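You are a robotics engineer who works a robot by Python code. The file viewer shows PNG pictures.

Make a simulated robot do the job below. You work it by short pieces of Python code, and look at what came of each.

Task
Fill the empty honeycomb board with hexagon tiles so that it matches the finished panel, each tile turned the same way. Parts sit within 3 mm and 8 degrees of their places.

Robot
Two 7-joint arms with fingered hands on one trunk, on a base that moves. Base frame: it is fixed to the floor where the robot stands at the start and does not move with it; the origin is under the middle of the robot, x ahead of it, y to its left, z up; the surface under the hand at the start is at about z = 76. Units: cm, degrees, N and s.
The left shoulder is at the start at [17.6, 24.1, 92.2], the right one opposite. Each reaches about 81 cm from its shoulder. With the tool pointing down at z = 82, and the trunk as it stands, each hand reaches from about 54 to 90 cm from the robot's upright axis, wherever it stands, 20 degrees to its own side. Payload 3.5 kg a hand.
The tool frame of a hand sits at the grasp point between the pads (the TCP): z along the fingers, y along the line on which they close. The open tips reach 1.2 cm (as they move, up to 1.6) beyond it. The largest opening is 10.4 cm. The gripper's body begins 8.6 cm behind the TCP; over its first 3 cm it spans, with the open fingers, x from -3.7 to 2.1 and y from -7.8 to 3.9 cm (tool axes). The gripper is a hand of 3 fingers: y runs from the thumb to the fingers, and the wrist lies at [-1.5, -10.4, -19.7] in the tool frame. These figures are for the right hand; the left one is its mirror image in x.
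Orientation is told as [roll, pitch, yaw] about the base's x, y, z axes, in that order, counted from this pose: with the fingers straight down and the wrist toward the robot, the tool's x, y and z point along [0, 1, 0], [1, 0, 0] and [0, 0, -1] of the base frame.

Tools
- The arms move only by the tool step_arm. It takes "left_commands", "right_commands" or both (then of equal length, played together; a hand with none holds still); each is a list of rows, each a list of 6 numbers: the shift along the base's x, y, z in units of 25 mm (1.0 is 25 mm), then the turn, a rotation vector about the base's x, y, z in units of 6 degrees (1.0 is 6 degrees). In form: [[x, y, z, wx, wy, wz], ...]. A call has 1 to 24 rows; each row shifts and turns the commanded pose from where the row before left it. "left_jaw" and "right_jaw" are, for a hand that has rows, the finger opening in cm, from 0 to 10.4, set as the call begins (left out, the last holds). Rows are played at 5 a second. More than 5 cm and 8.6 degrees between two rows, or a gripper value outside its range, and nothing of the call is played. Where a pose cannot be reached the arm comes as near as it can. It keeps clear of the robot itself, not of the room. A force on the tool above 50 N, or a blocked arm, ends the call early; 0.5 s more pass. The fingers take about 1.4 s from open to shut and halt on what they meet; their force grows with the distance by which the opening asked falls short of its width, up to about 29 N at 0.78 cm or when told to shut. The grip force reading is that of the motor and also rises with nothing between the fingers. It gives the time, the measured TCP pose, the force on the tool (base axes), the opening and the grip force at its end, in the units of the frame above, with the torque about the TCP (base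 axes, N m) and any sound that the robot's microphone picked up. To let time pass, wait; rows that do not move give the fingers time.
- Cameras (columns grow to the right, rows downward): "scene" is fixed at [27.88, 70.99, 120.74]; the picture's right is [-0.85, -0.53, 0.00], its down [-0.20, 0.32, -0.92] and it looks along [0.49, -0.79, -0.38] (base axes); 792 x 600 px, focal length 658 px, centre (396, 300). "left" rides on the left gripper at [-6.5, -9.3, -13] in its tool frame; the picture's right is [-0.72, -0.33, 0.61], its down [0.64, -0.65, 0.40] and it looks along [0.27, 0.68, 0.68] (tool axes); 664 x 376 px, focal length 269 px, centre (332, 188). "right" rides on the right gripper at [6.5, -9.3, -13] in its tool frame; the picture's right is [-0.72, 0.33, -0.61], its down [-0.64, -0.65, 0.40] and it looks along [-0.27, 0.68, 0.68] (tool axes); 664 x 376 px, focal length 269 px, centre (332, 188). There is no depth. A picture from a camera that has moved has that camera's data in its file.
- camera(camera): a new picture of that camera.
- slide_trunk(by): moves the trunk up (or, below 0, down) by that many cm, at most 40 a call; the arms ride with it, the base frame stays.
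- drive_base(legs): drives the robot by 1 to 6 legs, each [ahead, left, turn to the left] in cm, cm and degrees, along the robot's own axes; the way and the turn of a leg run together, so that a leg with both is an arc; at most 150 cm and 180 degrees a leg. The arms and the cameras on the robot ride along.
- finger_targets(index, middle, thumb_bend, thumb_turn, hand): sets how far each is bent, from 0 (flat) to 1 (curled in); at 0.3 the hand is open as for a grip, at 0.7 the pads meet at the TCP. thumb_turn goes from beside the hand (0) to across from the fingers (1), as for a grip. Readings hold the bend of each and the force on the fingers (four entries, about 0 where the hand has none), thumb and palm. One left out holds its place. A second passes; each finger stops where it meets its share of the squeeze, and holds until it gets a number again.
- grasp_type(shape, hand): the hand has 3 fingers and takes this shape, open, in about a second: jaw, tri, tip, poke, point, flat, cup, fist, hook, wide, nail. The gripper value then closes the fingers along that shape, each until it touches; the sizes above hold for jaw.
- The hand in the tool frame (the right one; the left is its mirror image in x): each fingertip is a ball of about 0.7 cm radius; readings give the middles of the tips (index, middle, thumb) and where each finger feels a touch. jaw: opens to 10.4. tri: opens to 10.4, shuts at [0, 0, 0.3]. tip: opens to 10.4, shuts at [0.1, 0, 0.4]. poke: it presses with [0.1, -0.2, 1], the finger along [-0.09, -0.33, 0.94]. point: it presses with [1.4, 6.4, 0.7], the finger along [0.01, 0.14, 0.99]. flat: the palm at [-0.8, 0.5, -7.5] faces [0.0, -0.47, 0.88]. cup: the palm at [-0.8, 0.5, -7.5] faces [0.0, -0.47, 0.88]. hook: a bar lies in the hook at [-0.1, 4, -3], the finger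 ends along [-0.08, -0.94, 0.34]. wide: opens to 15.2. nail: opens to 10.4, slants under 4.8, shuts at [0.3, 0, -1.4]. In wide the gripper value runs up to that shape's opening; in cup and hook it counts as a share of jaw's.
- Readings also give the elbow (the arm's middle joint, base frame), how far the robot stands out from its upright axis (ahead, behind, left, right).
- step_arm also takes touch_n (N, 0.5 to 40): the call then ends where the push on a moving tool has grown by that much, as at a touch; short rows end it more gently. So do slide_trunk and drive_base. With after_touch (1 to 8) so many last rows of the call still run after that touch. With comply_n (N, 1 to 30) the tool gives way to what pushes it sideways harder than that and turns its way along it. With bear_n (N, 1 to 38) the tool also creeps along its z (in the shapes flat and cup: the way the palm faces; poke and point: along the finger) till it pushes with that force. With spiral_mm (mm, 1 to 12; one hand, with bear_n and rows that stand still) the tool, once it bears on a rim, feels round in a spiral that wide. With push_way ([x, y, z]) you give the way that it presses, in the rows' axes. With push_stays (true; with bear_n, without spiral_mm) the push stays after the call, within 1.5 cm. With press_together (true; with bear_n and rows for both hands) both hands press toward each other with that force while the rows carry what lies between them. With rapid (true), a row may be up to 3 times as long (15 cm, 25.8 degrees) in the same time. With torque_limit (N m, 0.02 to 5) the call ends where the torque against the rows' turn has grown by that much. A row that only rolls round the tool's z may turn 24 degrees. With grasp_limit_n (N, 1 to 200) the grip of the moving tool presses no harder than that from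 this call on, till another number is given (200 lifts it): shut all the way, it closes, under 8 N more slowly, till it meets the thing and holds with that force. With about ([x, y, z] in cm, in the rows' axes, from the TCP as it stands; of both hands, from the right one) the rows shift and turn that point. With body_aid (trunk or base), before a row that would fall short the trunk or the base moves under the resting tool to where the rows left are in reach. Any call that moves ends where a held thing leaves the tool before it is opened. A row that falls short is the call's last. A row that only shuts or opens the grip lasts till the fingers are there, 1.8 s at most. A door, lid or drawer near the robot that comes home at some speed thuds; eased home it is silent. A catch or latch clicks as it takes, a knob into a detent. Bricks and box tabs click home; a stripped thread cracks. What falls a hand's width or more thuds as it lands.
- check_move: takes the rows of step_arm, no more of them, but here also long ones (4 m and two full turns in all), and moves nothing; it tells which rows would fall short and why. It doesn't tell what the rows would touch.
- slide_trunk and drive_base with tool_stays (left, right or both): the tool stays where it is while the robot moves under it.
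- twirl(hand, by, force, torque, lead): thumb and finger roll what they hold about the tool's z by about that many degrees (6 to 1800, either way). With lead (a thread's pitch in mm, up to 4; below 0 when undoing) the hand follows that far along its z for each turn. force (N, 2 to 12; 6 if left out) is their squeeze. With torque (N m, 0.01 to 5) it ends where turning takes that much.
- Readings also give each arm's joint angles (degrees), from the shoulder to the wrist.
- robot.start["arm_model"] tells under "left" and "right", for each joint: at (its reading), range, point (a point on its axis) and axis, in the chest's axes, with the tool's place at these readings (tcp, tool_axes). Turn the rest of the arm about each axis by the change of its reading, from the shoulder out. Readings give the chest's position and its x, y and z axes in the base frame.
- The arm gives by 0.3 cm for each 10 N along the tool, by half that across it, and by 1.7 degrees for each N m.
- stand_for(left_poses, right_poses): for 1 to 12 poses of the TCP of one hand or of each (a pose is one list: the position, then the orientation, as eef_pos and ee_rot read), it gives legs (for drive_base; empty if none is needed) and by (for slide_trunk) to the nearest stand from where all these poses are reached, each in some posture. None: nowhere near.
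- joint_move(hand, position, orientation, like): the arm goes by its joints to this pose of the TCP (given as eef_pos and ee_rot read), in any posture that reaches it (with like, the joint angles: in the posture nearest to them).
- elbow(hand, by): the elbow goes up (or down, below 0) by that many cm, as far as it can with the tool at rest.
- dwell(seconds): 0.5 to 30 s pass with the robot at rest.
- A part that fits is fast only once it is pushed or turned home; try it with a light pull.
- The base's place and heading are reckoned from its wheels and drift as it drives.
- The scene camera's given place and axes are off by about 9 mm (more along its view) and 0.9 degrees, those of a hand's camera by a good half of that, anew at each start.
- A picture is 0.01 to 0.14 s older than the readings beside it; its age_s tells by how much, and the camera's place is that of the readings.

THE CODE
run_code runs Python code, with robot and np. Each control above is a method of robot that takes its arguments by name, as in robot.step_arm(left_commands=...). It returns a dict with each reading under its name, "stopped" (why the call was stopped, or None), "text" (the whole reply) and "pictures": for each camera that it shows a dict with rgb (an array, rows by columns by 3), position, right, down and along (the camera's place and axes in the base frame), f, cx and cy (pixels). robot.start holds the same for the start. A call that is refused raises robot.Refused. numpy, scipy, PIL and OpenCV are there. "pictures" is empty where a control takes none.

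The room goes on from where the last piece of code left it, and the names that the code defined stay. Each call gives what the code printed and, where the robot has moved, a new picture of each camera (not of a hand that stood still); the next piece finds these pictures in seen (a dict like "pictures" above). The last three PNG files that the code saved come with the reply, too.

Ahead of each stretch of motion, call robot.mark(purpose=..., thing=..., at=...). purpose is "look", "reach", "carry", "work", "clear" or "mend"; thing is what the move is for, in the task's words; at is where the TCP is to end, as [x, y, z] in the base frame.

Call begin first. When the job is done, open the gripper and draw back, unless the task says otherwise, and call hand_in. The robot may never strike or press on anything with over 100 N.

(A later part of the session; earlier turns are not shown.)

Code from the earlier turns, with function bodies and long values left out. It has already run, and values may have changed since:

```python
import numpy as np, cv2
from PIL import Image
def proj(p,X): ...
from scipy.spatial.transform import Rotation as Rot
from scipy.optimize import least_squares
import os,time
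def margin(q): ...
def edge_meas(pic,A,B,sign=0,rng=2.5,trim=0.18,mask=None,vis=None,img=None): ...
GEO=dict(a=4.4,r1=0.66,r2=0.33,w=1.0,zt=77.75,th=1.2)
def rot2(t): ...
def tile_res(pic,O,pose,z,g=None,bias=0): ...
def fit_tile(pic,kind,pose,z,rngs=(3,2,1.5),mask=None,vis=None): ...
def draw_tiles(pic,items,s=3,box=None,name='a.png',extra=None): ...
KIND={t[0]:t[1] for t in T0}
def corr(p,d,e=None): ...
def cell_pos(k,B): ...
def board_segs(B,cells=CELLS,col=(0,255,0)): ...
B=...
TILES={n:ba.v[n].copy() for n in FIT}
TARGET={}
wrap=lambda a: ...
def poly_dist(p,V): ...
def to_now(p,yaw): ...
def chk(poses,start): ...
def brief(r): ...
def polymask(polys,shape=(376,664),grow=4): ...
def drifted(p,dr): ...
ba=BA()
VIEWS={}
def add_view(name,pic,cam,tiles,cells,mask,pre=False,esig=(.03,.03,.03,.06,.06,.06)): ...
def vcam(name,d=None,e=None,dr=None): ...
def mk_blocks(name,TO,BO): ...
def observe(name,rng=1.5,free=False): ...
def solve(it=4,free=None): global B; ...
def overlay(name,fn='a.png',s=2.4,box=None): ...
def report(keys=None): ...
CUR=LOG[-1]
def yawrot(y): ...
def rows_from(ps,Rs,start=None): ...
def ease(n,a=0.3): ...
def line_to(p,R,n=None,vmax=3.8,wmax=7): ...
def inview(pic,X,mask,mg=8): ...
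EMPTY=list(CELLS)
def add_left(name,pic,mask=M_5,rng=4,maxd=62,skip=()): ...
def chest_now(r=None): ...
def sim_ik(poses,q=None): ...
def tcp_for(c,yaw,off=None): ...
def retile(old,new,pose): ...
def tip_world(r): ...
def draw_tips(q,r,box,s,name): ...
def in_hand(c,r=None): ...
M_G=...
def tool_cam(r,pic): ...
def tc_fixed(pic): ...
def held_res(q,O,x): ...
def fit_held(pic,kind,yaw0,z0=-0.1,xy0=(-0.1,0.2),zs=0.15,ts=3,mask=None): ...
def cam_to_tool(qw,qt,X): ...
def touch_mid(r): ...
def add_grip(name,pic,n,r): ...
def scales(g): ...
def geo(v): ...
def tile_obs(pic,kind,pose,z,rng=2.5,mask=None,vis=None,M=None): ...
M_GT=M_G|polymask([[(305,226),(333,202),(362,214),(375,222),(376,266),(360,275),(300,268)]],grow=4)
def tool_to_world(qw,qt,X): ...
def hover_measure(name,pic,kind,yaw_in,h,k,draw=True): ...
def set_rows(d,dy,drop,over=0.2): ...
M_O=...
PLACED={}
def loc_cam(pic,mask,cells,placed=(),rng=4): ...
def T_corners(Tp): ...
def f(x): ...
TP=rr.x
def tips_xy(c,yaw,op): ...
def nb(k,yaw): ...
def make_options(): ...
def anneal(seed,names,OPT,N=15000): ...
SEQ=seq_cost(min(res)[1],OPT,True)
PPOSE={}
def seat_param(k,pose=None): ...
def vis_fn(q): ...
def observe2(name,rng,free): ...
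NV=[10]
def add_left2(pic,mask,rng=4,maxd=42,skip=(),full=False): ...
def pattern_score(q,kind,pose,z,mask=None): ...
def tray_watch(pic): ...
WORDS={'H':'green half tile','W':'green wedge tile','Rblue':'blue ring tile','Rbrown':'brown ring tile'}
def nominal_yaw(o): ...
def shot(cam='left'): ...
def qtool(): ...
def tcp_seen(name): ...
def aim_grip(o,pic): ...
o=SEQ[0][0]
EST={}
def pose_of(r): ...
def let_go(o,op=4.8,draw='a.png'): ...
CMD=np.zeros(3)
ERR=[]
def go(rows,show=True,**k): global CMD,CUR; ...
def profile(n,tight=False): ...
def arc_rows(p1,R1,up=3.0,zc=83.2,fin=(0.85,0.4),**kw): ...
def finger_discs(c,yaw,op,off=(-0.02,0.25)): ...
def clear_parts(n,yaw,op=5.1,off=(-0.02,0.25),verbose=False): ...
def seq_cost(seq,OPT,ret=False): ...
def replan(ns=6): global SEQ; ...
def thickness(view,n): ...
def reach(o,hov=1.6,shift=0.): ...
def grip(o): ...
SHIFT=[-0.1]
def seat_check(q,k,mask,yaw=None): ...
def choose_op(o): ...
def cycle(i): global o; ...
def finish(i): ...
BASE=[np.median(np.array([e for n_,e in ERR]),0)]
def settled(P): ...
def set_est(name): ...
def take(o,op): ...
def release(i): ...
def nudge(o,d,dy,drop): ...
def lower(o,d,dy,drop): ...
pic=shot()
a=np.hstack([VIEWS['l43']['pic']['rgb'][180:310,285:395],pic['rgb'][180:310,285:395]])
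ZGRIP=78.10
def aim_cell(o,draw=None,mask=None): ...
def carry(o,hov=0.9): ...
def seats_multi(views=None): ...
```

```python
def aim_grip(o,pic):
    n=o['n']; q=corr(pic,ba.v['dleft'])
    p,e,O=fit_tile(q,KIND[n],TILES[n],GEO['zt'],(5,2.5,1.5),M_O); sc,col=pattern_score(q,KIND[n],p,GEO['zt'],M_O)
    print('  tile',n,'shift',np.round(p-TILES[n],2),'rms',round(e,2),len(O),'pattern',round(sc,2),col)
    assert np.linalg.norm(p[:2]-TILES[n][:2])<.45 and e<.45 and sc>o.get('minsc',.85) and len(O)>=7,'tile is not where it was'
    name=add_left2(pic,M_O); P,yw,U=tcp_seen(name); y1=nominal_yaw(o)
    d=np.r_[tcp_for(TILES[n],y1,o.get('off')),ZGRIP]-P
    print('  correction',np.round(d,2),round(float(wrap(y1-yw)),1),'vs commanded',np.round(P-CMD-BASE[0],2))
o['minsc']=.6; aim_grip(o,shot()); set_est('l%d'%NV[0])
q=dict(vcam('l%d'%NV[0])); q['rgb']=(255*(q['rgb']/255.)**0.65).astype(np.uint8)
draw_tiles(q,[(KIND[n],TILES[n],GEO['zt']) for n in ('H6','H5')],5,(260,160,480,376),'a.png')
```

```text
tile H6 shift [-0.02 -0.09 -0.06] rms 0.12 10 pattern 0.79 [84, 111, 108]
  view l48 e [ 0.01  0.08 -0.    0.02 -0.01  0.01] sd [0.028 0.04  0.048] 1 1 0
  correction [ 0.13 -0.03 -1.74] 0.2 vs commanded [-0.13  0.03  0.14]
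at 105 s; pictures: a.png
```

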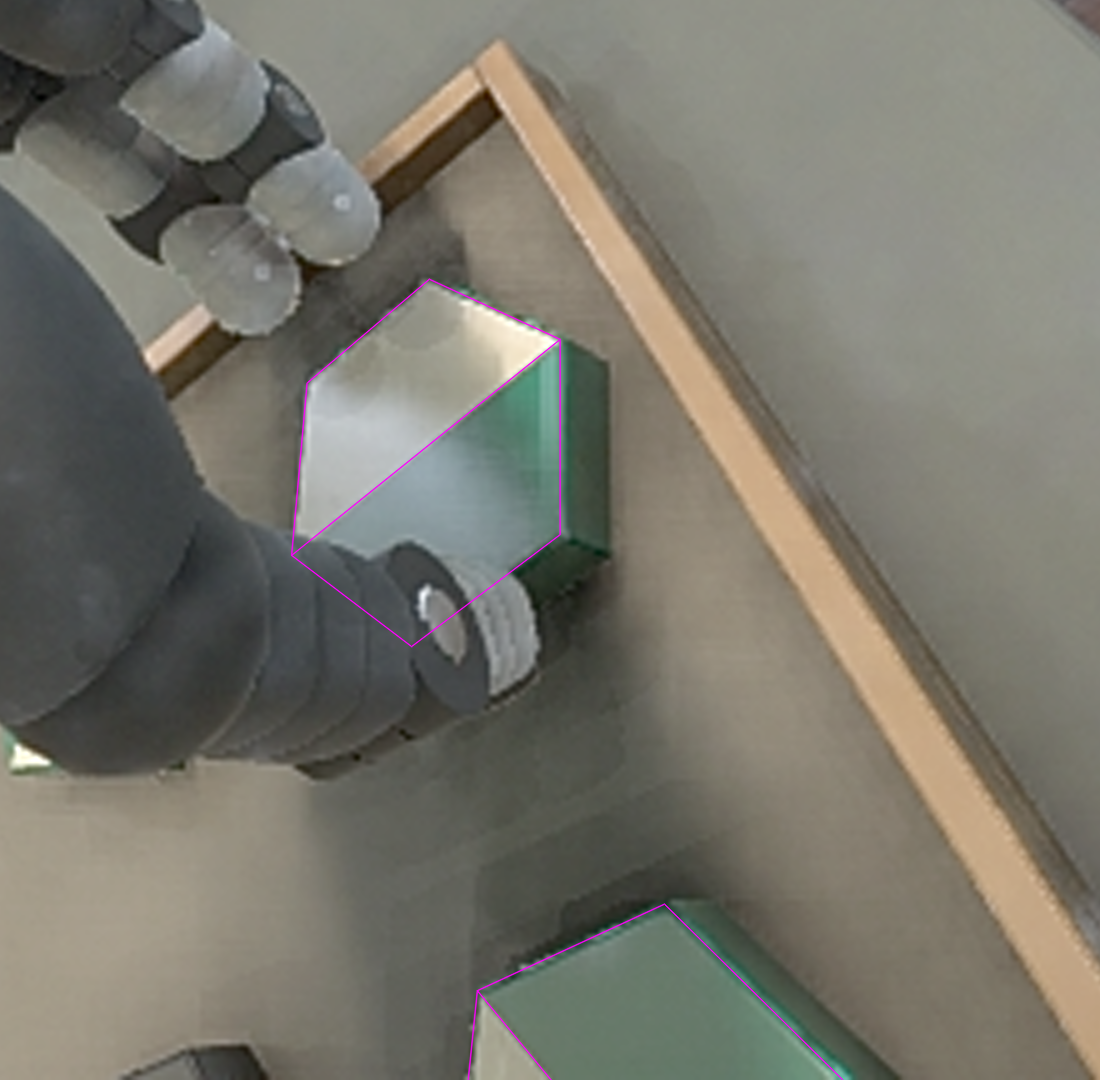

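```python
ba.add('T',TP,[.5,.5,1,.3,.3,.3,.1])
SG=np.array([[1,1],[-1,1],[-1,-1],[1,-1]])   # counter-clockwise corners
def rim_pts(O,T):
    hw=T[3:5]-O[:,2:3]*T[6]; loc=np.where(O[:,9:11]!=0,O[:,9:11]*hw,O[:,:2])
    return np.c_[T[:2]+loc@rot2(T[2]).T,np.full(len(O),T[5])]
def rim_obs(q,T,rng,mask):
    O=[]; R=rot2(T[2])
    for i in range(4):
        for inn in (0,1):
            hw=T[3:5]-inn*T[6]; a,b=SG[i]*hw,SG[(i+1)%4]*hw; n=int(np.linalg.norm(b-a)/4); fix=(SG[i]+SG[(i+1)%4])/2
            for j in range(n):
                p,p2=a+(b-a)*j/n,a+(b-a)*(j+1)/n; A,Bq=np.r_[T[:2]+R@p,T[5]],np.r_[T[:2]+R@p2,T[5]]
                if np.linalg.norm(A-q['position'])>36: continue
                if any(np.linalg.norm(TILES[m][:2]-(A+Bq)[:2]/2)<4.6 for m in q.get('near',[])): continue
                for t,u,nr,w in (edge_meas(q,A,Bq,-1 if inn else 1,rng,mask=mask) or []): O.append([*(p+(p2-p)*t),inn,0,*u,*nr,w*.6,*fix])
    return np.array(O).reshape(-1,11)
def add_rim(name,rng=2.5):
    V=VIEWS[name]; q=vcam(name); q['near']=V['tiles']; O=rim_obs(q,ba.v['T'],rng,V['mask'])
    V['blocks']=[b for b in V['blocks'] if 'T' not in b[0]]
    if len(O)>=4: V['blocks'].append((['dleft','e'+name,'T'],lambda d,e,T,O=O: ((proj(vcam(name,d,e),rim_pts(O,T))-O[:,4:6])*O[:,6:8]).sum(1)*O[:,8]))
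    return len(O)
tv=[v for v,V in VIEWS.items() if V['cam']=='left' and not V['pre'] and V['tiles']]
for rng in (3,1.5):
    print([add_rim(v,rng) for v in tv]); print(solve(3))
report(['T','geo','B','dleft','zp']); TRAY=T_corners(ba.v['T'])
_obs2=observe2
def observe2(name,rng,free):
    _obs2(name,rng,free)
    if VIEWS[name]['tiles'] and not free: add_rim(name,2)
for i,(n_,e) in enumerate(ERR): pass
print(np.round(ba.v['el48'],2),ba.sd['el48'][:3], tcp_seen('l48')[0]-CMD-BASE[0]); seats_multi()
```

```text
[10, 30, 16, 17, 21, 20, 13, 12, 19, 14, 13, 14, 28, 28, 19, 18, 23]
(6425, np.float64(0.09772007079390777))
[10, 30, 19, 20, 24, 22, 15, 15, 19, 13, 19, 18, 28, 30, 18, 18, 25]
(6453, np.float64(0.09830344740601456))
T [ 75.571   6.862 -10.628  14.996  22.009  77.495   0.564] [0.022 0.026 0.031 0.009 0.017 0.115 0.003]
geo [ 4.289  0.7    0.397  0.985 77.954  4.415  4.23 ] [0.003 0.001 0.    0.003 0.115 0.004 0.005]
B [ 65.635 -47.826  -9.996  78.055   6.203   4.519   0.284] [0.018 0.02  0.03  0.115 0.003 0.003 0.003]
dleft [ 0.359  0.11   0.186 -0.125  0.039  0.342] [0.072 0.049 0.079 0.023 0.019 0.023]
zp [79.072] [0.115]
[ 0.03  0.05 -0.03  0.03 -0.04  0.  ] [0.02910135 0.03762413 0.04282641] [-0.10257252  0.00235115  0.11320251]
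(2, 2) Ryellow off [-0.03 -0.  ] dyaw 0.2 dz -0.0 +- 0.0 tilt [-0.3 -0.2] 15
(0, 0) H off [-0.49 -0.29] dyaw 0.3 dz 0.4 +- 0.1 tilt [0.8 1.4] 4
(1, 0) Rblue off [-0.01 -0.  ] dyaw -0.1 dz 0.0 +- 0.0 tilt [-0.  -0.1] 8
(1, 1) W off [0.   0.05] dyaw -0.1 dz -0.01 +- 0.0 tilt [-0.4 -0. ] 9
(0, 1) Rbrown off [-0.01  0.01] dyaw 0.4 dz -0.03 +- 0.03 tilt [ 0.1 -0.1] 5
(1, 3) Rblue off [ 0.07 -0.1 ] dyaw -0.2 dz -0.08 +- 0.03 tilt [-0.2  0.3] 4
(1, 2) no view
at 105 s; pictures: none, as the robot has not moved
```

```python
ps_=shot('scene'); q=corr(ps_,ba.v['dscene'])
draw_tiles(q,[(TARGET[k][0],np.r_[cell_pos(k,B),B[2]+TARGET[k][1]],ba.v['zp'][0]) for k in PLACED],10,(470,225,600,290),'b.png')
draw_tiles(vcam('l44'),[(TARGET[k][0],np.r_[cell_pos(k,B),B[2]+TARGET[k][1]],ba.v['zp'][0]) for k in [(0,0),(1,1)]],9,(205,280,345,376),'c.png',board_segs(B,[(0,0),(1,1)]))
take(o,5.0); finish(4)
```

```text
down [61.51, -7.58, 78.15] [0.0, -0.4, -1.0] [0.1, 0.0, 0.0, 0.0, 0.0, 0.1] None None
  grip w 3.81 f 9.4 [5.1, 3.4, 0.0, 0.0, 8.4, 0.1] [[-0.62, 2.25, 0.43], [1.03, 2.1, 0.48], [-0.03, -2.22, 0.3]] [0.4, 0.0, -0.5]
  view l49 e [ 0.04 -0.05  0.02  0.08 -0.04  0.04] sd [0.016 0.033 0.043] 1 1 0
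  in hand [-0.01  0.08 -0.19] -178.8 touch mid -0.02 moved [-0.02 -0.04  0.98] z 78.07
  t 110.8 pos [67.82, -35.63, 80.23] rot [-0.1, 0.2, -101.0] F [-0.2, -0.3, -0.3] w 3.88 elbow [61.0, -1.18, 90.89] stop None
  view l50 e [-0.05 -0.04 -0.05  0.   -0.01 -0.03] sd [0.017 0.01  0.02 ] 0 10 1
  held [-0.01, 0.1, -178.66] slip [-0.    0.02] touch mid -0.11 rms 0.45 8 pattern 0.82 free dz,tilt [ 0.22 -3.03  0.93]
  need [-0.04  0.06] dyaw -0.3 drop 1.01
Traceback (most recent call last):
  File "code58", line 5, in <module>
    take(o,5.0); finish(4)
                 ~~~~~~^^^
  File "code47", line 32, in finish
    o,cl,nf,nt=SEQ[i]; carry(o,hov=0.9); lower(o,*aim_cell(o)); release(i)
                                                  ~~~~~~~~^^^
  File "code54", line 13, in aim_cell
    assert e<.45 and sc>.88 and np.linalg.norm(pose[:2]-h[:2])<.25 and np.abs(ba.v['e'+name][:3]).max()<.3 and np.linalg.norm(d)<.8 and abs(dy)<5,'check'
           ^^^^^^^^^^^^^^^^^^^^^^^^^^^^^^^^^^^^^^^^^^^^^^^^^^^^^^^^^^^^^^^^^^^^^^^^^^^^^^^^^^^^^^^^^^^^^^^^^^^^^^^^^^^^^^^^^^^^^^^^^^^^^^^^^^^^^^
AssertionError: check
at 111 s; pictures: scene, left, b.png, c.png
```

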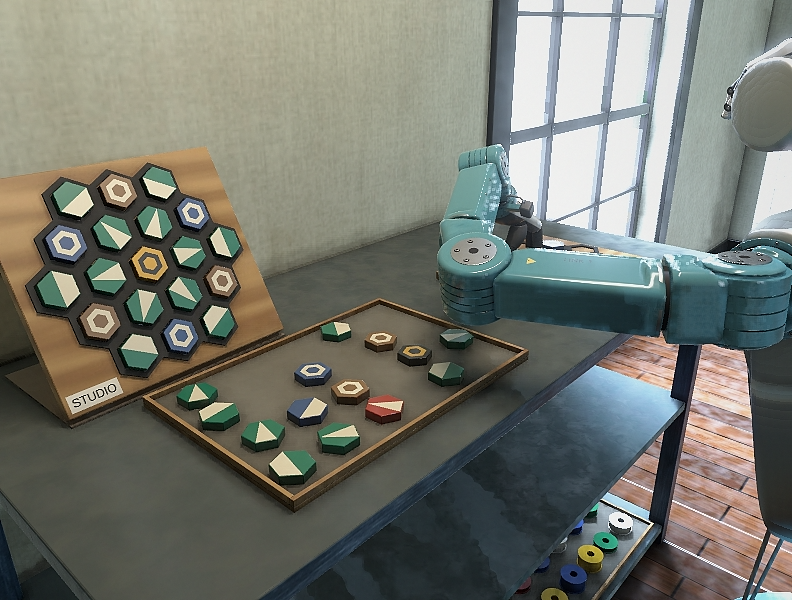

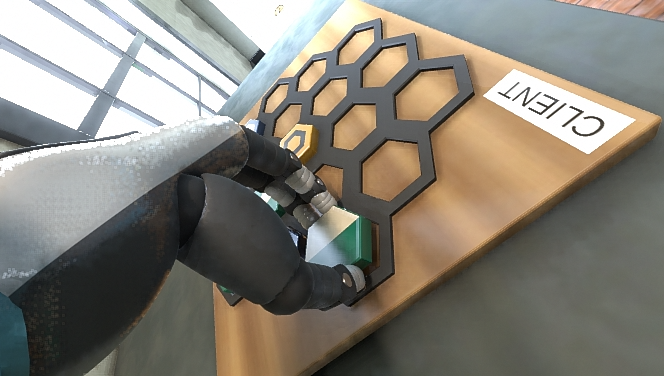

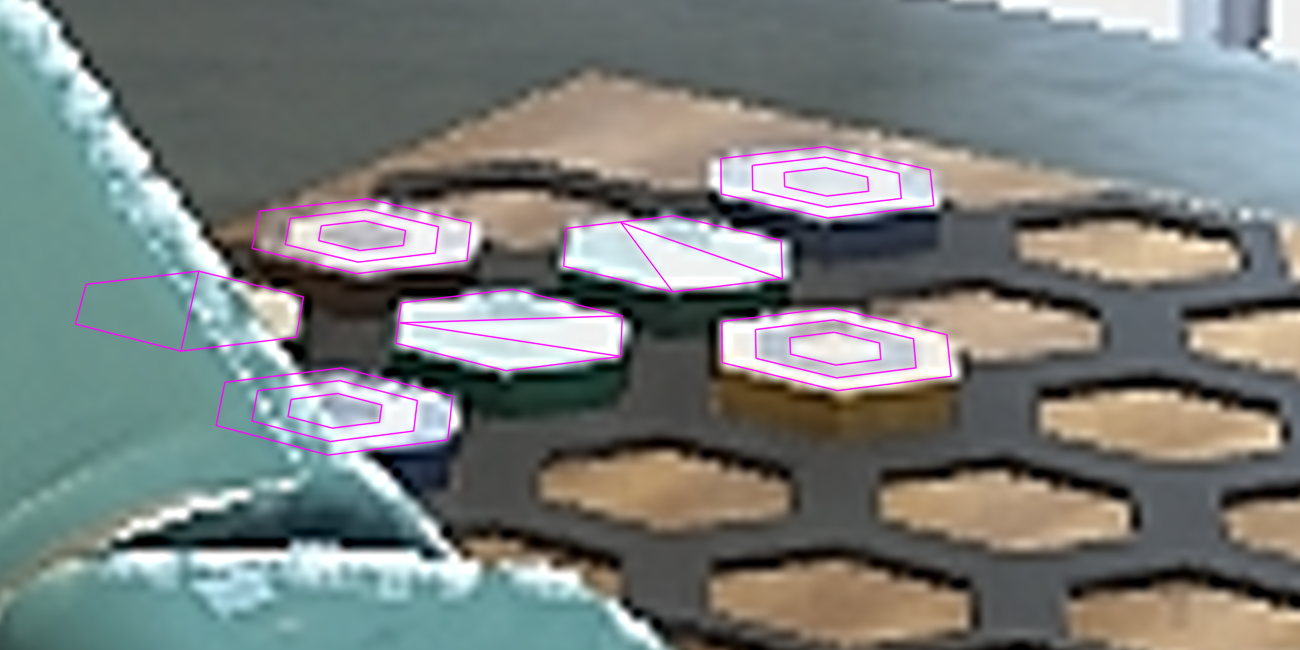

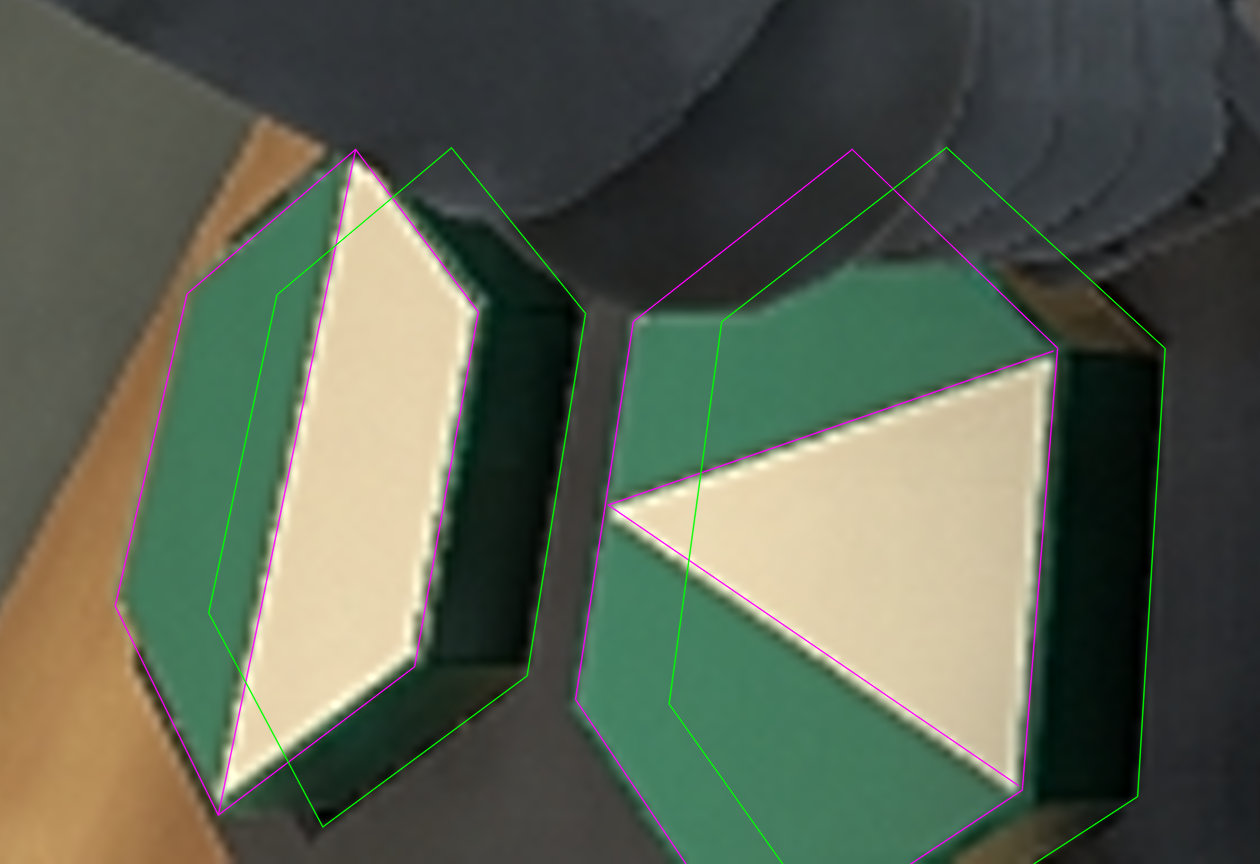

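```python
ims=[]
for v in ('l49','l50'):
    p_=VIEWS[v]['pic']; pose,e,x,sd,q,n=fit_held(p_,'H',o['yin'],o['h'][2],o['h'][:2]); O=fit_tile(q,'H',pose,o['h'][2],(2,),M_G)[2]
    print(np.round(pose,2),np.c_[np.round(O[:,:3],2),np.round(tile_res(q,O,pose,o['h'][2]),2)].tolist())
    q=dict(q); q['rgb']=(255*(p_['rgb']/255.)**0.65).astype(np.uint8)
    draw_tiles(q,[('H',pose,o['h'][2])],8,(295,190,385,300),'t.png'); ims.append(np.array(Image.open('t.png')))
os.remove('t.png'); Image.fromarray(np.hstack(ims)).save('a.png')
```

```text
[-1.0000e-02  8.0000e-02 -1.7873e+02] [[0.32, 0.39, 5.0, 0.02], [0.16, 0.48, 5.0, 0.02], [-0.17, 0.48, 6.0, -0.05], [-0.32, 0.39, 6.0, 0.06], [-0.33, -0.38, 6.0, 0.05], [-0.18, -0.47, 6.0, -0.02], [-0.0, -0.19, 4.0, 0.02], [-0.0, 0.19, 4.0, -0.01]]
[-1.0000e-02  1.0000e-01 -1.7866e+02] [[0.32, 0.39, 5.0, -0.86], [0.16, 0.48, 5.0, -0.91], [-0.17, 0.48, 6.0, 0.04], [-0.32, 0.39, 6.0, 0.16], [-0.33, -0.38, 6.0, -0.08], [-0.2, -0.46, 6.0, -0.01], [-0.0, -0.19, 4.0, 0.16], [-0.0, 0.19, 4.0, 0.09]]
at 111 s; pictures: a.png
```

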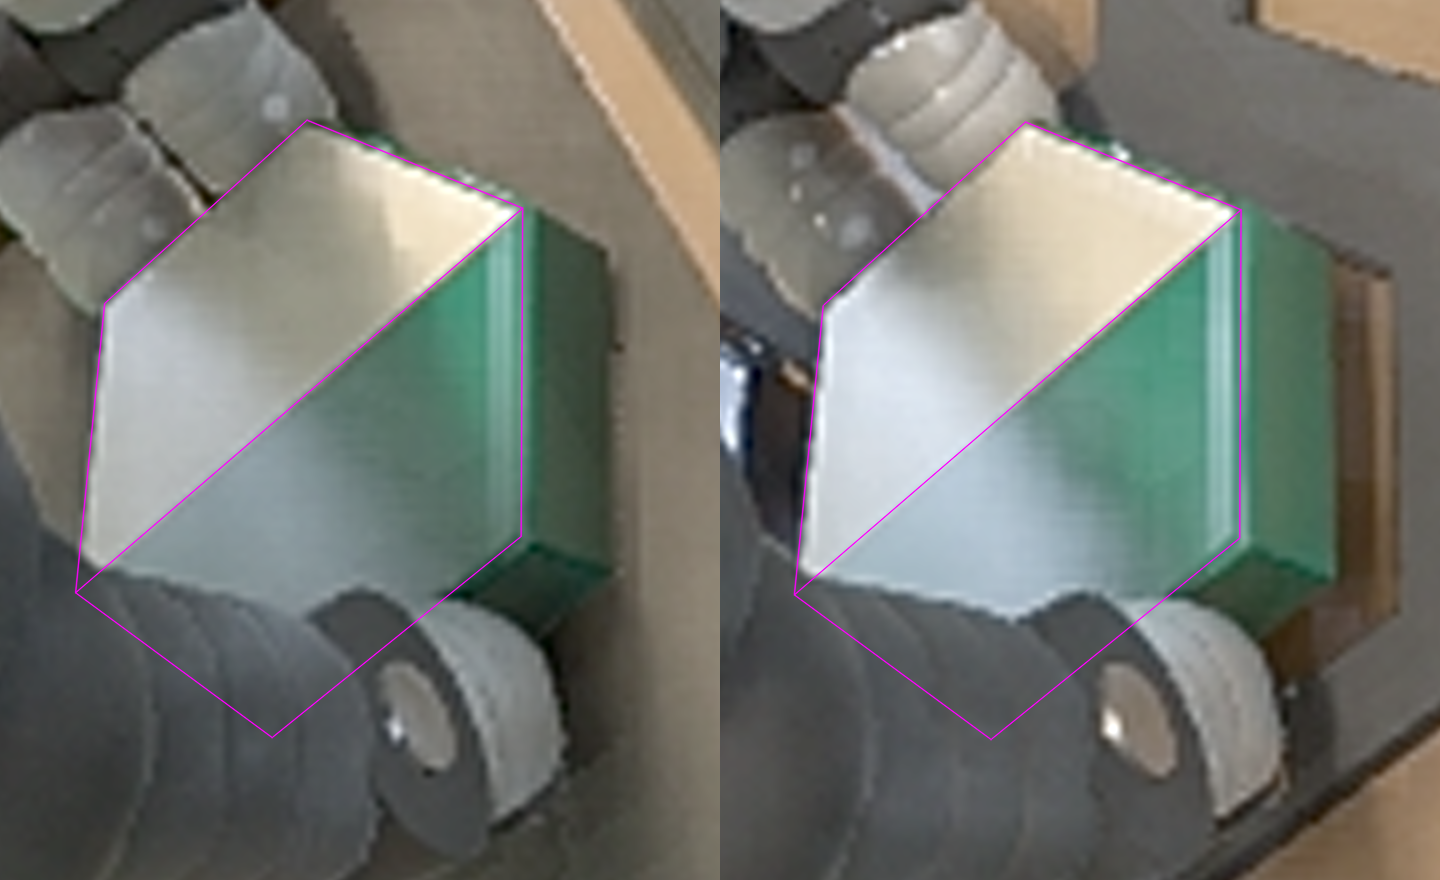

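```python
def fit_tile(pic,kind,pose,z,rngs=(3,2,1.5),mask=None,vis=None):
    pose=np.array(pose,float)
    for i,rng in enumerate(rngs):
        O=tile_obs(pic,kind,pose,z,rng,mask,vis)
        if len(O)<5: return pose,9,O
        r=least_squares(lambda p:tile_res(pic,O,p,z),pose,loss='soft_l1',f_scale=0.3,x_scale=[1,1,20]); pose=r.x
    r=least_squares(lambda p:tile_res(pic,O,p,z),pose,loss='cauchy',f_scale=0.25,x_scale=[1,1,20])
    return r.x,1.48*np.median(np.abs(r.fun)),O
def aim_cell(o,draw=None,mask=None):
    k=o['k']; kind=KIND[o['n']]; pic=shot(); name=add_left2(pic,M_GT,skip=(k,)); set_est(name); qw,qt=vcam(name),qtool()
    h=cam_to_tool(vcam(o['gview']),qt,[*TILES[o['gname']][:2],GEO['zt']])+[0,0,o.get('dz',0)]
    pose,e,x,sd,_,n=fit_held(pic,kind,o['yin'],h[2],h[:2]); sc,col=pattern_score(tc_fixed(pic),kind,pose,h[2],M_G)
    W=tool_to_world(qw,qt,[pose[0],pose[1],h[2]]); ywt=tcp_seen(name)[1]+pose[2]
    dy=B[2]+TARGET[k][1]-ywt; dy=(dy+30)%60-30 if kind[0]=='R' else float(wrap(dy)); d=cell_pos(k,B)-W[:2]; drop=W[2]-(B[3]-B[6]+1.2)
    T=CUR.get('left_touch'); tm=touch_mid(CUR) if T and all(t is not None for t in T) else np.nan
    print('  held',np.round(pose,2).tolist(),'slip',np.round(pose[:2]-h[:2],2),'touch mid',round(tm,2),'rms',round(e,2),n,'pattern',round(sc,2),'| need',np.round(d,2),'dyaw',round(dy,1),'drop',round(drop,2))
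    if draw: draw_tiles(qw,[(kind,np.r_[W[:2],ywt],W[2])]+[(KIND[PPOSE[c]],ba.v[PPOSE[c]],ba.v['zp'][0]) for c in VIEWS[name]['placed']],2.6,(170,0,664,376),draw,board_segs(B,EMPTY))
    assert e<.4 and sc>.68 and np.linalg.norm(pose[:2]-h[:2])<.25 and np.abs(ba.v['e'+name][:3]).max()<.3 and np.linalg.norm(d)<.8 and abs(dy)<5,'check'
    return d,dy,drop
lower(o,*aim_cell(o)); release(4)
```

```text
view l51 e [-0.05 -0.04 -0.05  0.01 -0.01 -0.02] sd [0.017 0.01  0.02 ] 0 10 1
  held [-0.02, 0.09, -178.64] slip [-0.01  0.01] touch mid -0.11 rms 0.13 8 pattern 0.82 | need [-0.03  0.05] dyaw -0.3 drop 1.01
  lowered [67.81, -35.75, 79.39] [0.1, -0.6, 0.4] [6.2, 4.2, 0.0, 0.1, 10.2, 0.0] [[-0.59, 2.13, 0.42], [0.94, 2.07, 0.48], [-0.03, -2.28, 0.31]] None
  view l52 e [ 0.03 -0.08 -0.04  0.01 -0.03 -0.04] sd [0.016 0.01  0.019] 0 10 1
  held [-0.02, 0.09, -178.55] slip [-0.01  0.01] touch mid -0.09 rms 0.09 8 pattern 0.82 | need [-0.03  0.05] dyaw -0.4 drop 0.21
  open 4.68 [0.0, 0.0, 0.0, 0.0, 0.1, 0.0] [-0.3, 0.3, -0.4] None []
  view l53 e [ 0.02 -0.08 -0.04  0.   -0.04 -0.04] sd [0.016 0.01  0.019] 0 10 1
  seat (2, 0) H off [0.03 0.03] dyaw -0.2 rms 0.19 9 | free: dz -0.16 tilt [ 1.  -2.4] pattern (0.8066037735849056, [94, 131, 131])
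  track [[0.1, -0.03, 0.07], [0.02, -0.03, 0.11], [0.02, -0.03, 0.11], [0.04, -0.06, 0.06], [0.04, -0.05, 0.07]]
at 113 s; pictures: scene, left, a.png
```

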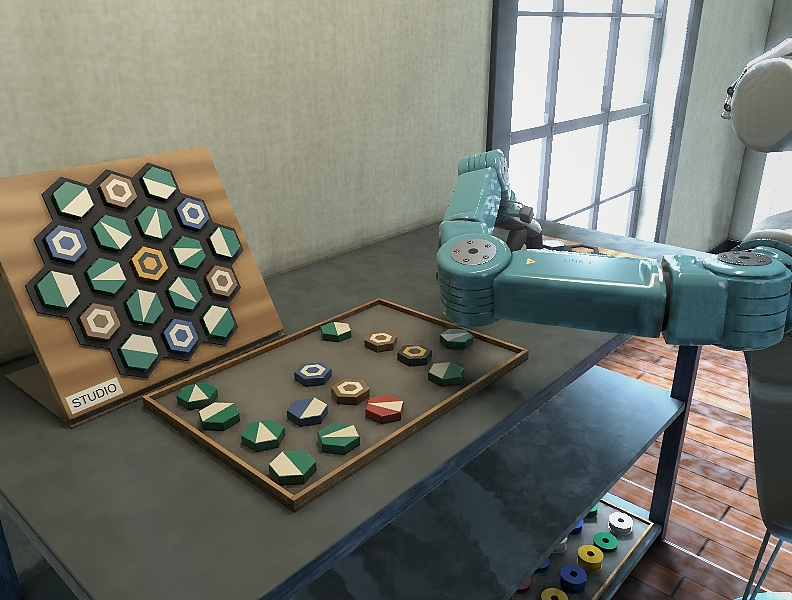

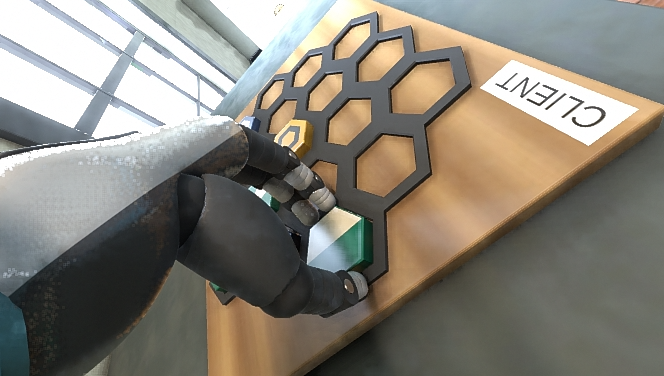

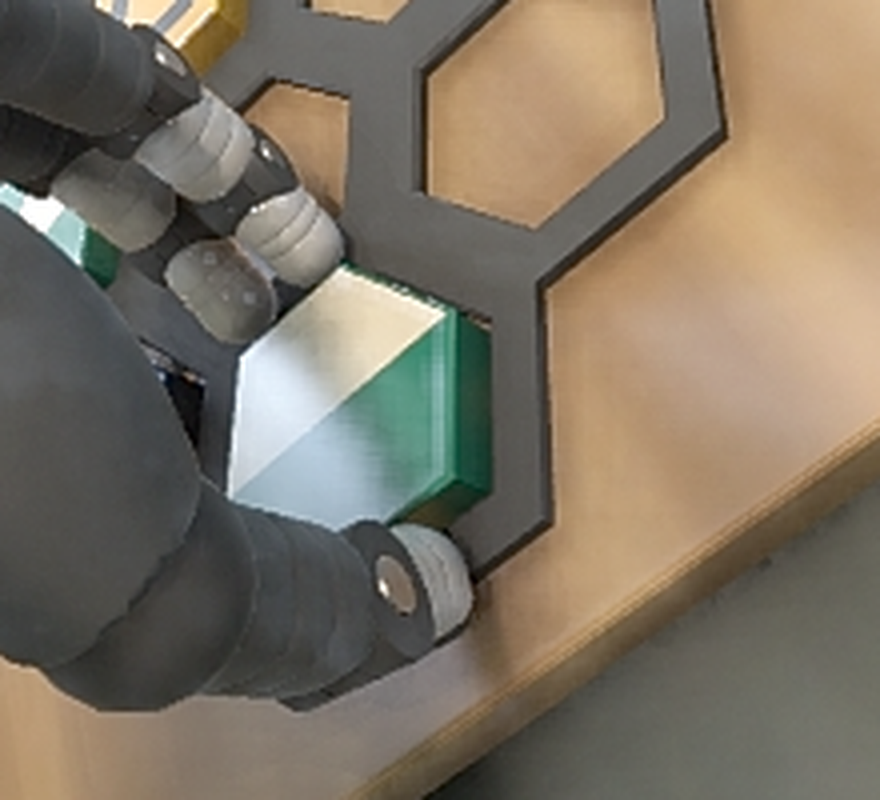

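```python
def elbow_low(rows):
    p,R=pose_of(CUR); ps=[]
    for r_ in np.array(rows): p=p+r_[:3]*2.5; R=Rot.from_rotvec(r_[3:]*6,degrees=True)*R; ps.append((p,R))
    out=sim_ik(ps); z=[e[2] for q,e,err in out if (rot2(10)@e[:2])[0]>44]; return (min(z) if z else 99), min(margin(q) for q,e,err in out)
_chk=robot.check_move
def checked(rows):
    assert len(rows)<=24,len(rows)
    tx=robot.check_move(left_commands=np.array(rows).tolist())['text']; assert tx.startswith('every row is in reach'),tx
    z,m=elbow_low(rows); assert z>87.5,('elbow',z); print('  rows',len(rows),'lowest elbow',round(z,1),'joint margin',round(m))
    return go(rows)
def reach(o,hov=1.6,shift=0.):
    n=o['n']; y1=nominal_yaw(o); g=tcp_for(TILES[n],y1,o.get('off'))
    rows=arc_rows([*g,ZGRIP+hov],yawrot(y1),up=2.7,zc=83.0)
    s=rot2(CUR['left_ee_rot'][2])@[shift/2.5,0]; rows[0,:2]+=s; rows[-3,:2]-=s
    robot.mark(purpose='reach',thing=WORDS[KIND[n]],at=[float(g[0]),float(g[1]),ZGRIP]); return checked(rows)
def carry(o,hov=0.9):
    k=o['k']; h=o['h']; y2=B[2]+TARGET[k][1]-o['yin']
    y2=o['y2']+((y2-o['y2']+30)%60-30 if KIND[o['n']][0]=='R' else float(wrap(y2-o['y2']))); assert abs(y2-o['y2'])<8
    g=tcp_for(cell_pos(k,B),y2,h[:2]-[0.025,0]); zs=B[3]-B[6]+1.2-h[2]
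    robot.mark(purpose='carry',thing=WORDS[KIND[o['n']]]+' to its cell',at=[float(g[0]),float(g[1]),float(zs)])
    r=checked(arc_rows([*g,zs+hov],yawrot(y2),up=3.0,zc=83.2)); assert not r['stopped'] and 3.6<r['left_grip_width']<4.3
def cycle(i):
    global o
    o,cl,nf,nt=SEQ[i]; o.setdefault('minsc',.72); print(o['n'],'->',o['k'],'neighbour at fingers/thumb',nf,nt); bad=tray_watch(shot('scene')); assert o['n'] not in bad or o.get('seen_ok'),'look first'
    BASE[0]=np.median([e for n_,e in ERR[-24:]],0); EST['p']=CMD+BASE[0]
    o['op']=choose_op(o); reach(o,shift=SHIFT[0]); aim_grip(o,shot()); set_est('l%d'%NV[0]); take(o,o['op']); finish(i)
cycle(5)
```

```text
H5 -> (4, 2) neighbour at fingers/thumb False False
  tray (scene camera): changed or hidden: []
  opening [ 5.12 -0.    0.3   0.35  0.28]
  rows 15 lowest elbow 91.6 joint margin 19
  t 116.2 pos [63.77, 0.08, 79.86] rot [-0.1, -0.2, -46.1] F [0.2, 0.6, 0.3] w 4.7 elbow [33.47, 22.09, 93.49] stop None
  tile H5 shift [ 0.1  -0.05 -0.21] rms 0.08 11 pattern 0.99 [70, 115, 89]
  view l54 e [-0.06  0.03 -0.03 -0.04  0.01 -0.  ] sd [0.01  0.021 0.021] 3 0 0
  correction [-0.03 -0.11 -1.6 ] 0.1 vs commanded [ 0.03  0.11 -0.  ]
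  down [63.8, -0.05, 78.13] [0.1, -0.1, 0.7] [0.1, 0.1, 0.0, 0.0, 0.0, 0.0] None None
  grip w 3.76 f 10.6 [5.9, 3.5, 0.0, 0.0, 9.2, 0.1] [[-0.58, 2.29, 0.35], [1.02, 2.13, 0.41], [-0.05, -2.17, 0.3]] [0.0, -0.5, -0.2]
  view l55 e [ 0.11  0.08  0.02  0.01 -0.    0.06] sd [0.01  0.026 0.022] 3 0 0
  in hand [ 0.04  0.26 -0.15] -119.3 touch mid 0.02 moved [ 0.03 -0.06  0.56] z 78.1
  rows 19 lowest elbow 93.5 joint margin 3
  t 123.0 pos [53.88, -52.26, 80.02] rot [-0.3, -0.2, -40.9] F [0.5, -0.2, 0.2] w 3.88 elbow [59.47, -20.05, 94.41] stop None
  view l56 e [-0.21  0.04 -0.06  0.02 -0.04  0.07] sd [0.013 0.024 0.02 ] 0 5 1
  held [0.04, 0.31, -120.12] slip [0.   0.05] touch mid 0.02 rms 0.17 8 pattern 1.0 | need [-0.06 -0.05] dyaw 1.0 drop 0.9
  lowered [53.89, -52.24, 79.47] [-0.1, -1.0, 0.9] [5.8, 4.3, 0.0, 0.1, 9.4, 0.0] [[-0.62, 2.19, 0.41], [1.01, 2.29, 0.54], [0.04, -2.19, 0.31]] None
  view l57 e [-0.04 -0.03  0.04 -0.03  0.   -0.01] sd [0.014 0.025 0.027] 0 4 1
  held [0.06, 0.32, -120.54] slip [0.02 0.05] touch mid 0.03 rms 0.04 8 pattern 1.0 | need [ 0.   -0.02] dyaw 0.6 drop 0.24
  open 4.74 [0.1, 0.4, 0.1, 0.0, 0.1, 0.0] [0.9, -0.6, 0.5] [None, [0.73, 3.17, 1.17], None] []
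  view l58 e [-0.04 -0.03  0.03 -0.05 -0.01  0.  ] sd [0.014 0.025 0.027] 0 4 1
  seat (4, 2) H off [-0.02 -0.02] dyaw -0.2 rms 0.1 9 | free: dz -0.05 tilt [-0.2  0.1] pattern (1.0, [110, 187, 181])
  track [[0.03, 0.11, -0.0], [0.04, 0.02, -0.0], [0.01, 0.03, 0.0], [-0.02, 0.03, 0.04], [-0.01, 0.04, 0.04]]
at 125 s; pictures: scene, left, a.png
```

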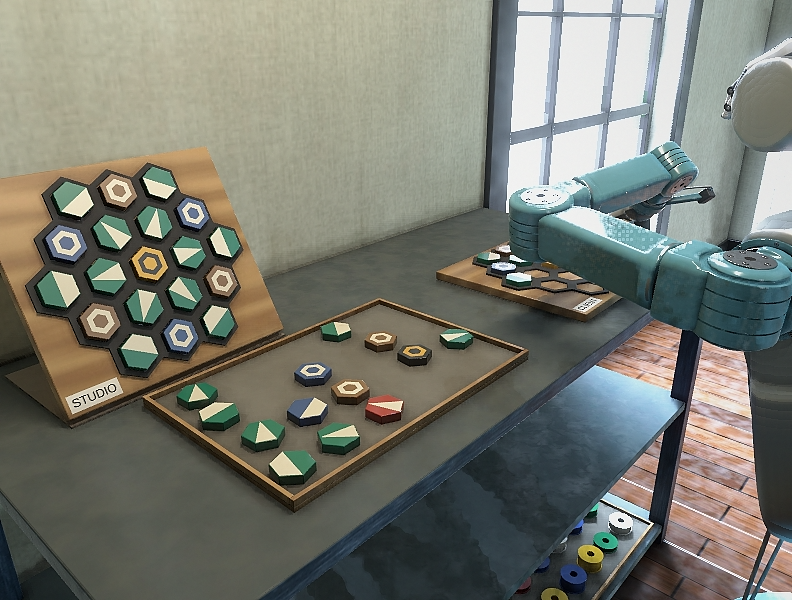

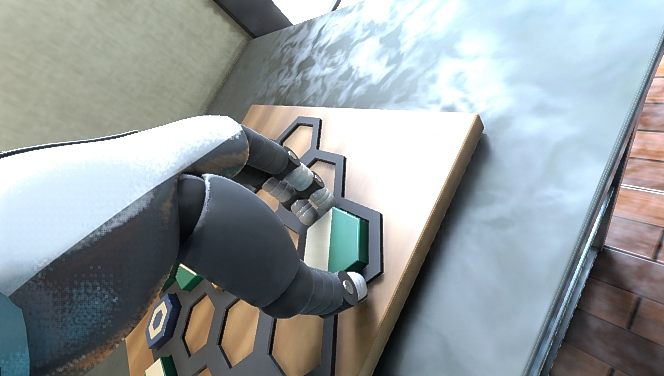

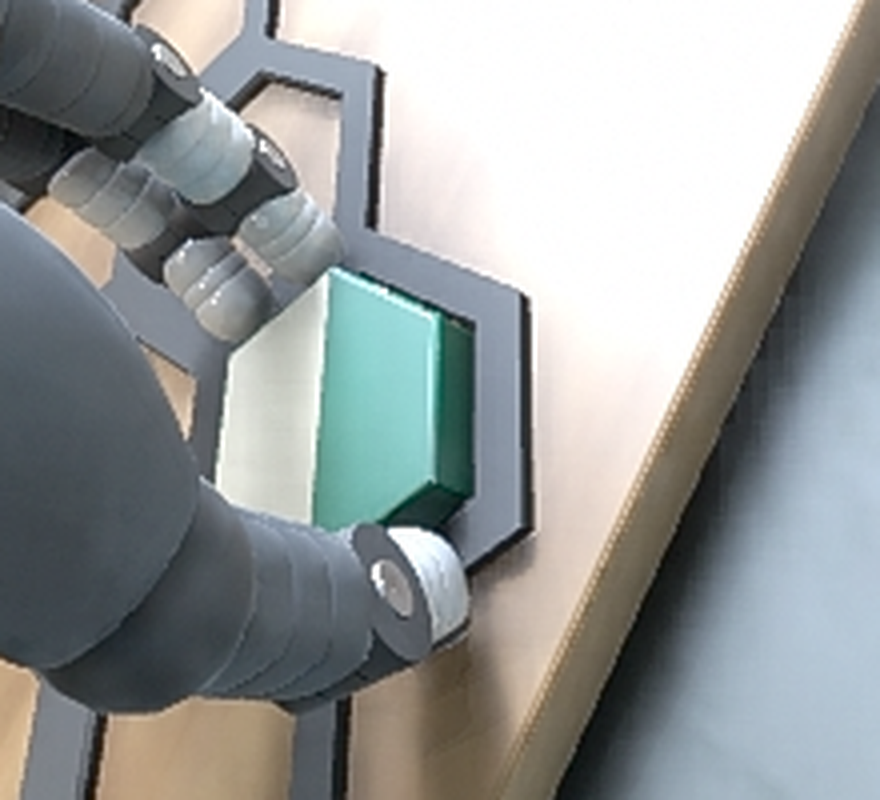

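```python
def arc_rows0(p1,R1,up=3.0,zc=83.2,fin=(0.85,0.4),bulge=0):
    p0,r0=pose_of(CUR); p1=np.array(p1,float); w=(R1*r0.inv()).as_rotvec(degrees=True); pe=p1+[0,0,sum(fin)]; u=rot2(-10)@[1,0]
    for tight,lift in ((False,(0.6,up*.7)),(True,(0.6,up*.7)),(True,(up*.65,))):
        pre=[p0+[0,0,z] for z in lift]; pa=pre[-1]; n=5
        while True:
            s=profile(n,tight); tt=np.arange(1,n+1)/n
            z=pa[2]+(pe[2]-pa[2])*tt+max(0.6,zc-(pa[2]+pe[2])/2)*np.abs(np.sin(np.pi*tt))**0.6
            P=np.c_[pa[:2]+(p1[:2]-pa[:2])*s[:,None]+bulge*(4*s*(1-s))[:,None]*u,z]; P[-1]=pe
            if np.linalg.norm(np.diff(np.vstack([pa,P]),axis=0),axis=1).max()<=4.95 and np.diff(np.r_[0,s]).max()*np.linalg.norm(w)<=8.4: break
            n+=1
        if len(pre)+n+len(fin)<=24: break
    post=[pe-[0,0,z] for z in np.cumsum(fin)]
    return rows_from(pre+list(P)+post,[r0]*len(pre)+[Rot.from_rotvec(w*t,degrees=True)*r0 for t in s]+[R1]*len(post))
def arc_rows(p1,R1,**kw):
    res=[]
    for b in (0,3,6):
        rows=arc_rows0(p1,R1,bulge=b,**kw); z,m=elbow_low(rows)
        if m>=10 or (res and len(rows)>24): 
            if len(rows)<=24: return rows
            break
        res.append((m-.4*b,b,rows))
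    return max(res,key=lambda t:t[0])[2] if res else rows
cycle(6)
```

```text
H3 -> (0, 2) neighbour at fingers/thumb False True
  tray (scene camera): changed or hidden: []
  opening [ 5.12 -0.04  0.22  0.39  0.33]
  rows 22 lowest elbow 93.1 joint margin 11
  t 130.1 pos [84.94, -2.9, 79.83] rot [-0.1, 0.3, 43.9] F [-0.9, 0.0, -0.1] w 4.79 elbow [56.13, 9.21, 93.05] stop None
  tile H3 shift [-0.09 -0.19 -0.26] rms 0.09 11 pattern 1.0 [59, 104, 79]
  view l59 e [ 0.1   0.12  0.05  0.07 -0.03  0.03] sd [0.024 0.016 0.029] 3 0 0
  correction [-0.02 -0.13 -1.63] 0.2 vs commanded [0.02 0.13 0.03]
  down [84.88, -3.07, 78.08] [0.0, -0.3, 0.0] [0.0, 0.0, 0.0, 0.0, 0.0, 0.0] None None
  grip w 3.84 f 9.6 [5.8, 3.7, 0.0, 0.1, 9.4, 0.1] [[-0.55, 2.17, 0.45], [1.1, 2.06, 0.37], [0.06, -2.22, 0.31]] [-0.3, -0.4, 0.1]
  view l60 e [ 0.03 -0.01 -0.08  0.01 -0.04 -0.03] sd [0.024 0.043 0.029] 3 0 0
  in hand [-0.04  0.2  -0.11] 0.0 touch mid -0.05 moved [ 0.   -0.02  0.34] z 78.09
  rows 19 lowest elbow 92.7 joint margin 11
  t 137.0 pos [75.1, -56.08, 80.17] rot [0.2, 0.0, -40.2] F [-0.6, 0.5, 0.0] w 3.76 elbow [57.7, -22.54, 94.34] stop None
  view l61 e [ 0.06 -0.02  0.05 -0.04 -0.   -0.05] sd [0.015 0.015 0.01 ] 0 2 3
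  held [-0.11, 0.19, 0.02] slip [-0.07 -0.01] touch mid -0.09 rms 0.12 8 pattern 1.0 | need [ 0.09 -0.08] dyaw 0.1 drop 1.03
  lowered [75.17, -56.06, 79.32] [0.2, -0.5, 0.4] [6.3, 3.9, 0.0, 0.0, 9.7, 0.0] [[-0.62, 2.08, 0.34], [1.11, 2.05, 0.54], [-0.01, -2.32, 0.28]] None
  view l62 e [ 0.09 -0.07  0.02 -0.01 -0.07 -0.  ] sd [0.014 0.014 0.009] 0 2 3
  held [-0.11, 0.19, -0.15] slip [-0.07 -0.01] touch mid -0.13 rms 0.1 8 pattern 1.0 | need [-0.    0.03] dyaw 0.3 drop 0.3
  open 4.47 [0.1, 0.4, 0.0, 0.0, 0.0, 0.0] [-0.7, -0.1, 0.1] [None, [0.79, 2.77, 1.25], None] []
  view l63 e [ 0.09 -0.07  0.01 -0.01 -0.08 -0.01] sd [0.014 0.014 0.008] 0 2 3
  seat (0, 2) H off [-0.04 -0.03] dyaw -0.7 rms 0.19 9 | free: dz 0.36 tilt [1.1 0.7] pattern (1.0, [69, 99, 93])
  track [[0.02, 0.13, 0.03], [-0.0, 0.04, -0.03], [-0.05, 0.06, 0.13], [-0.01, -0.01, 0.1], [-0.0, -0.0, 0.1]]
at 139 s; pictures: scene, left, a.png
```

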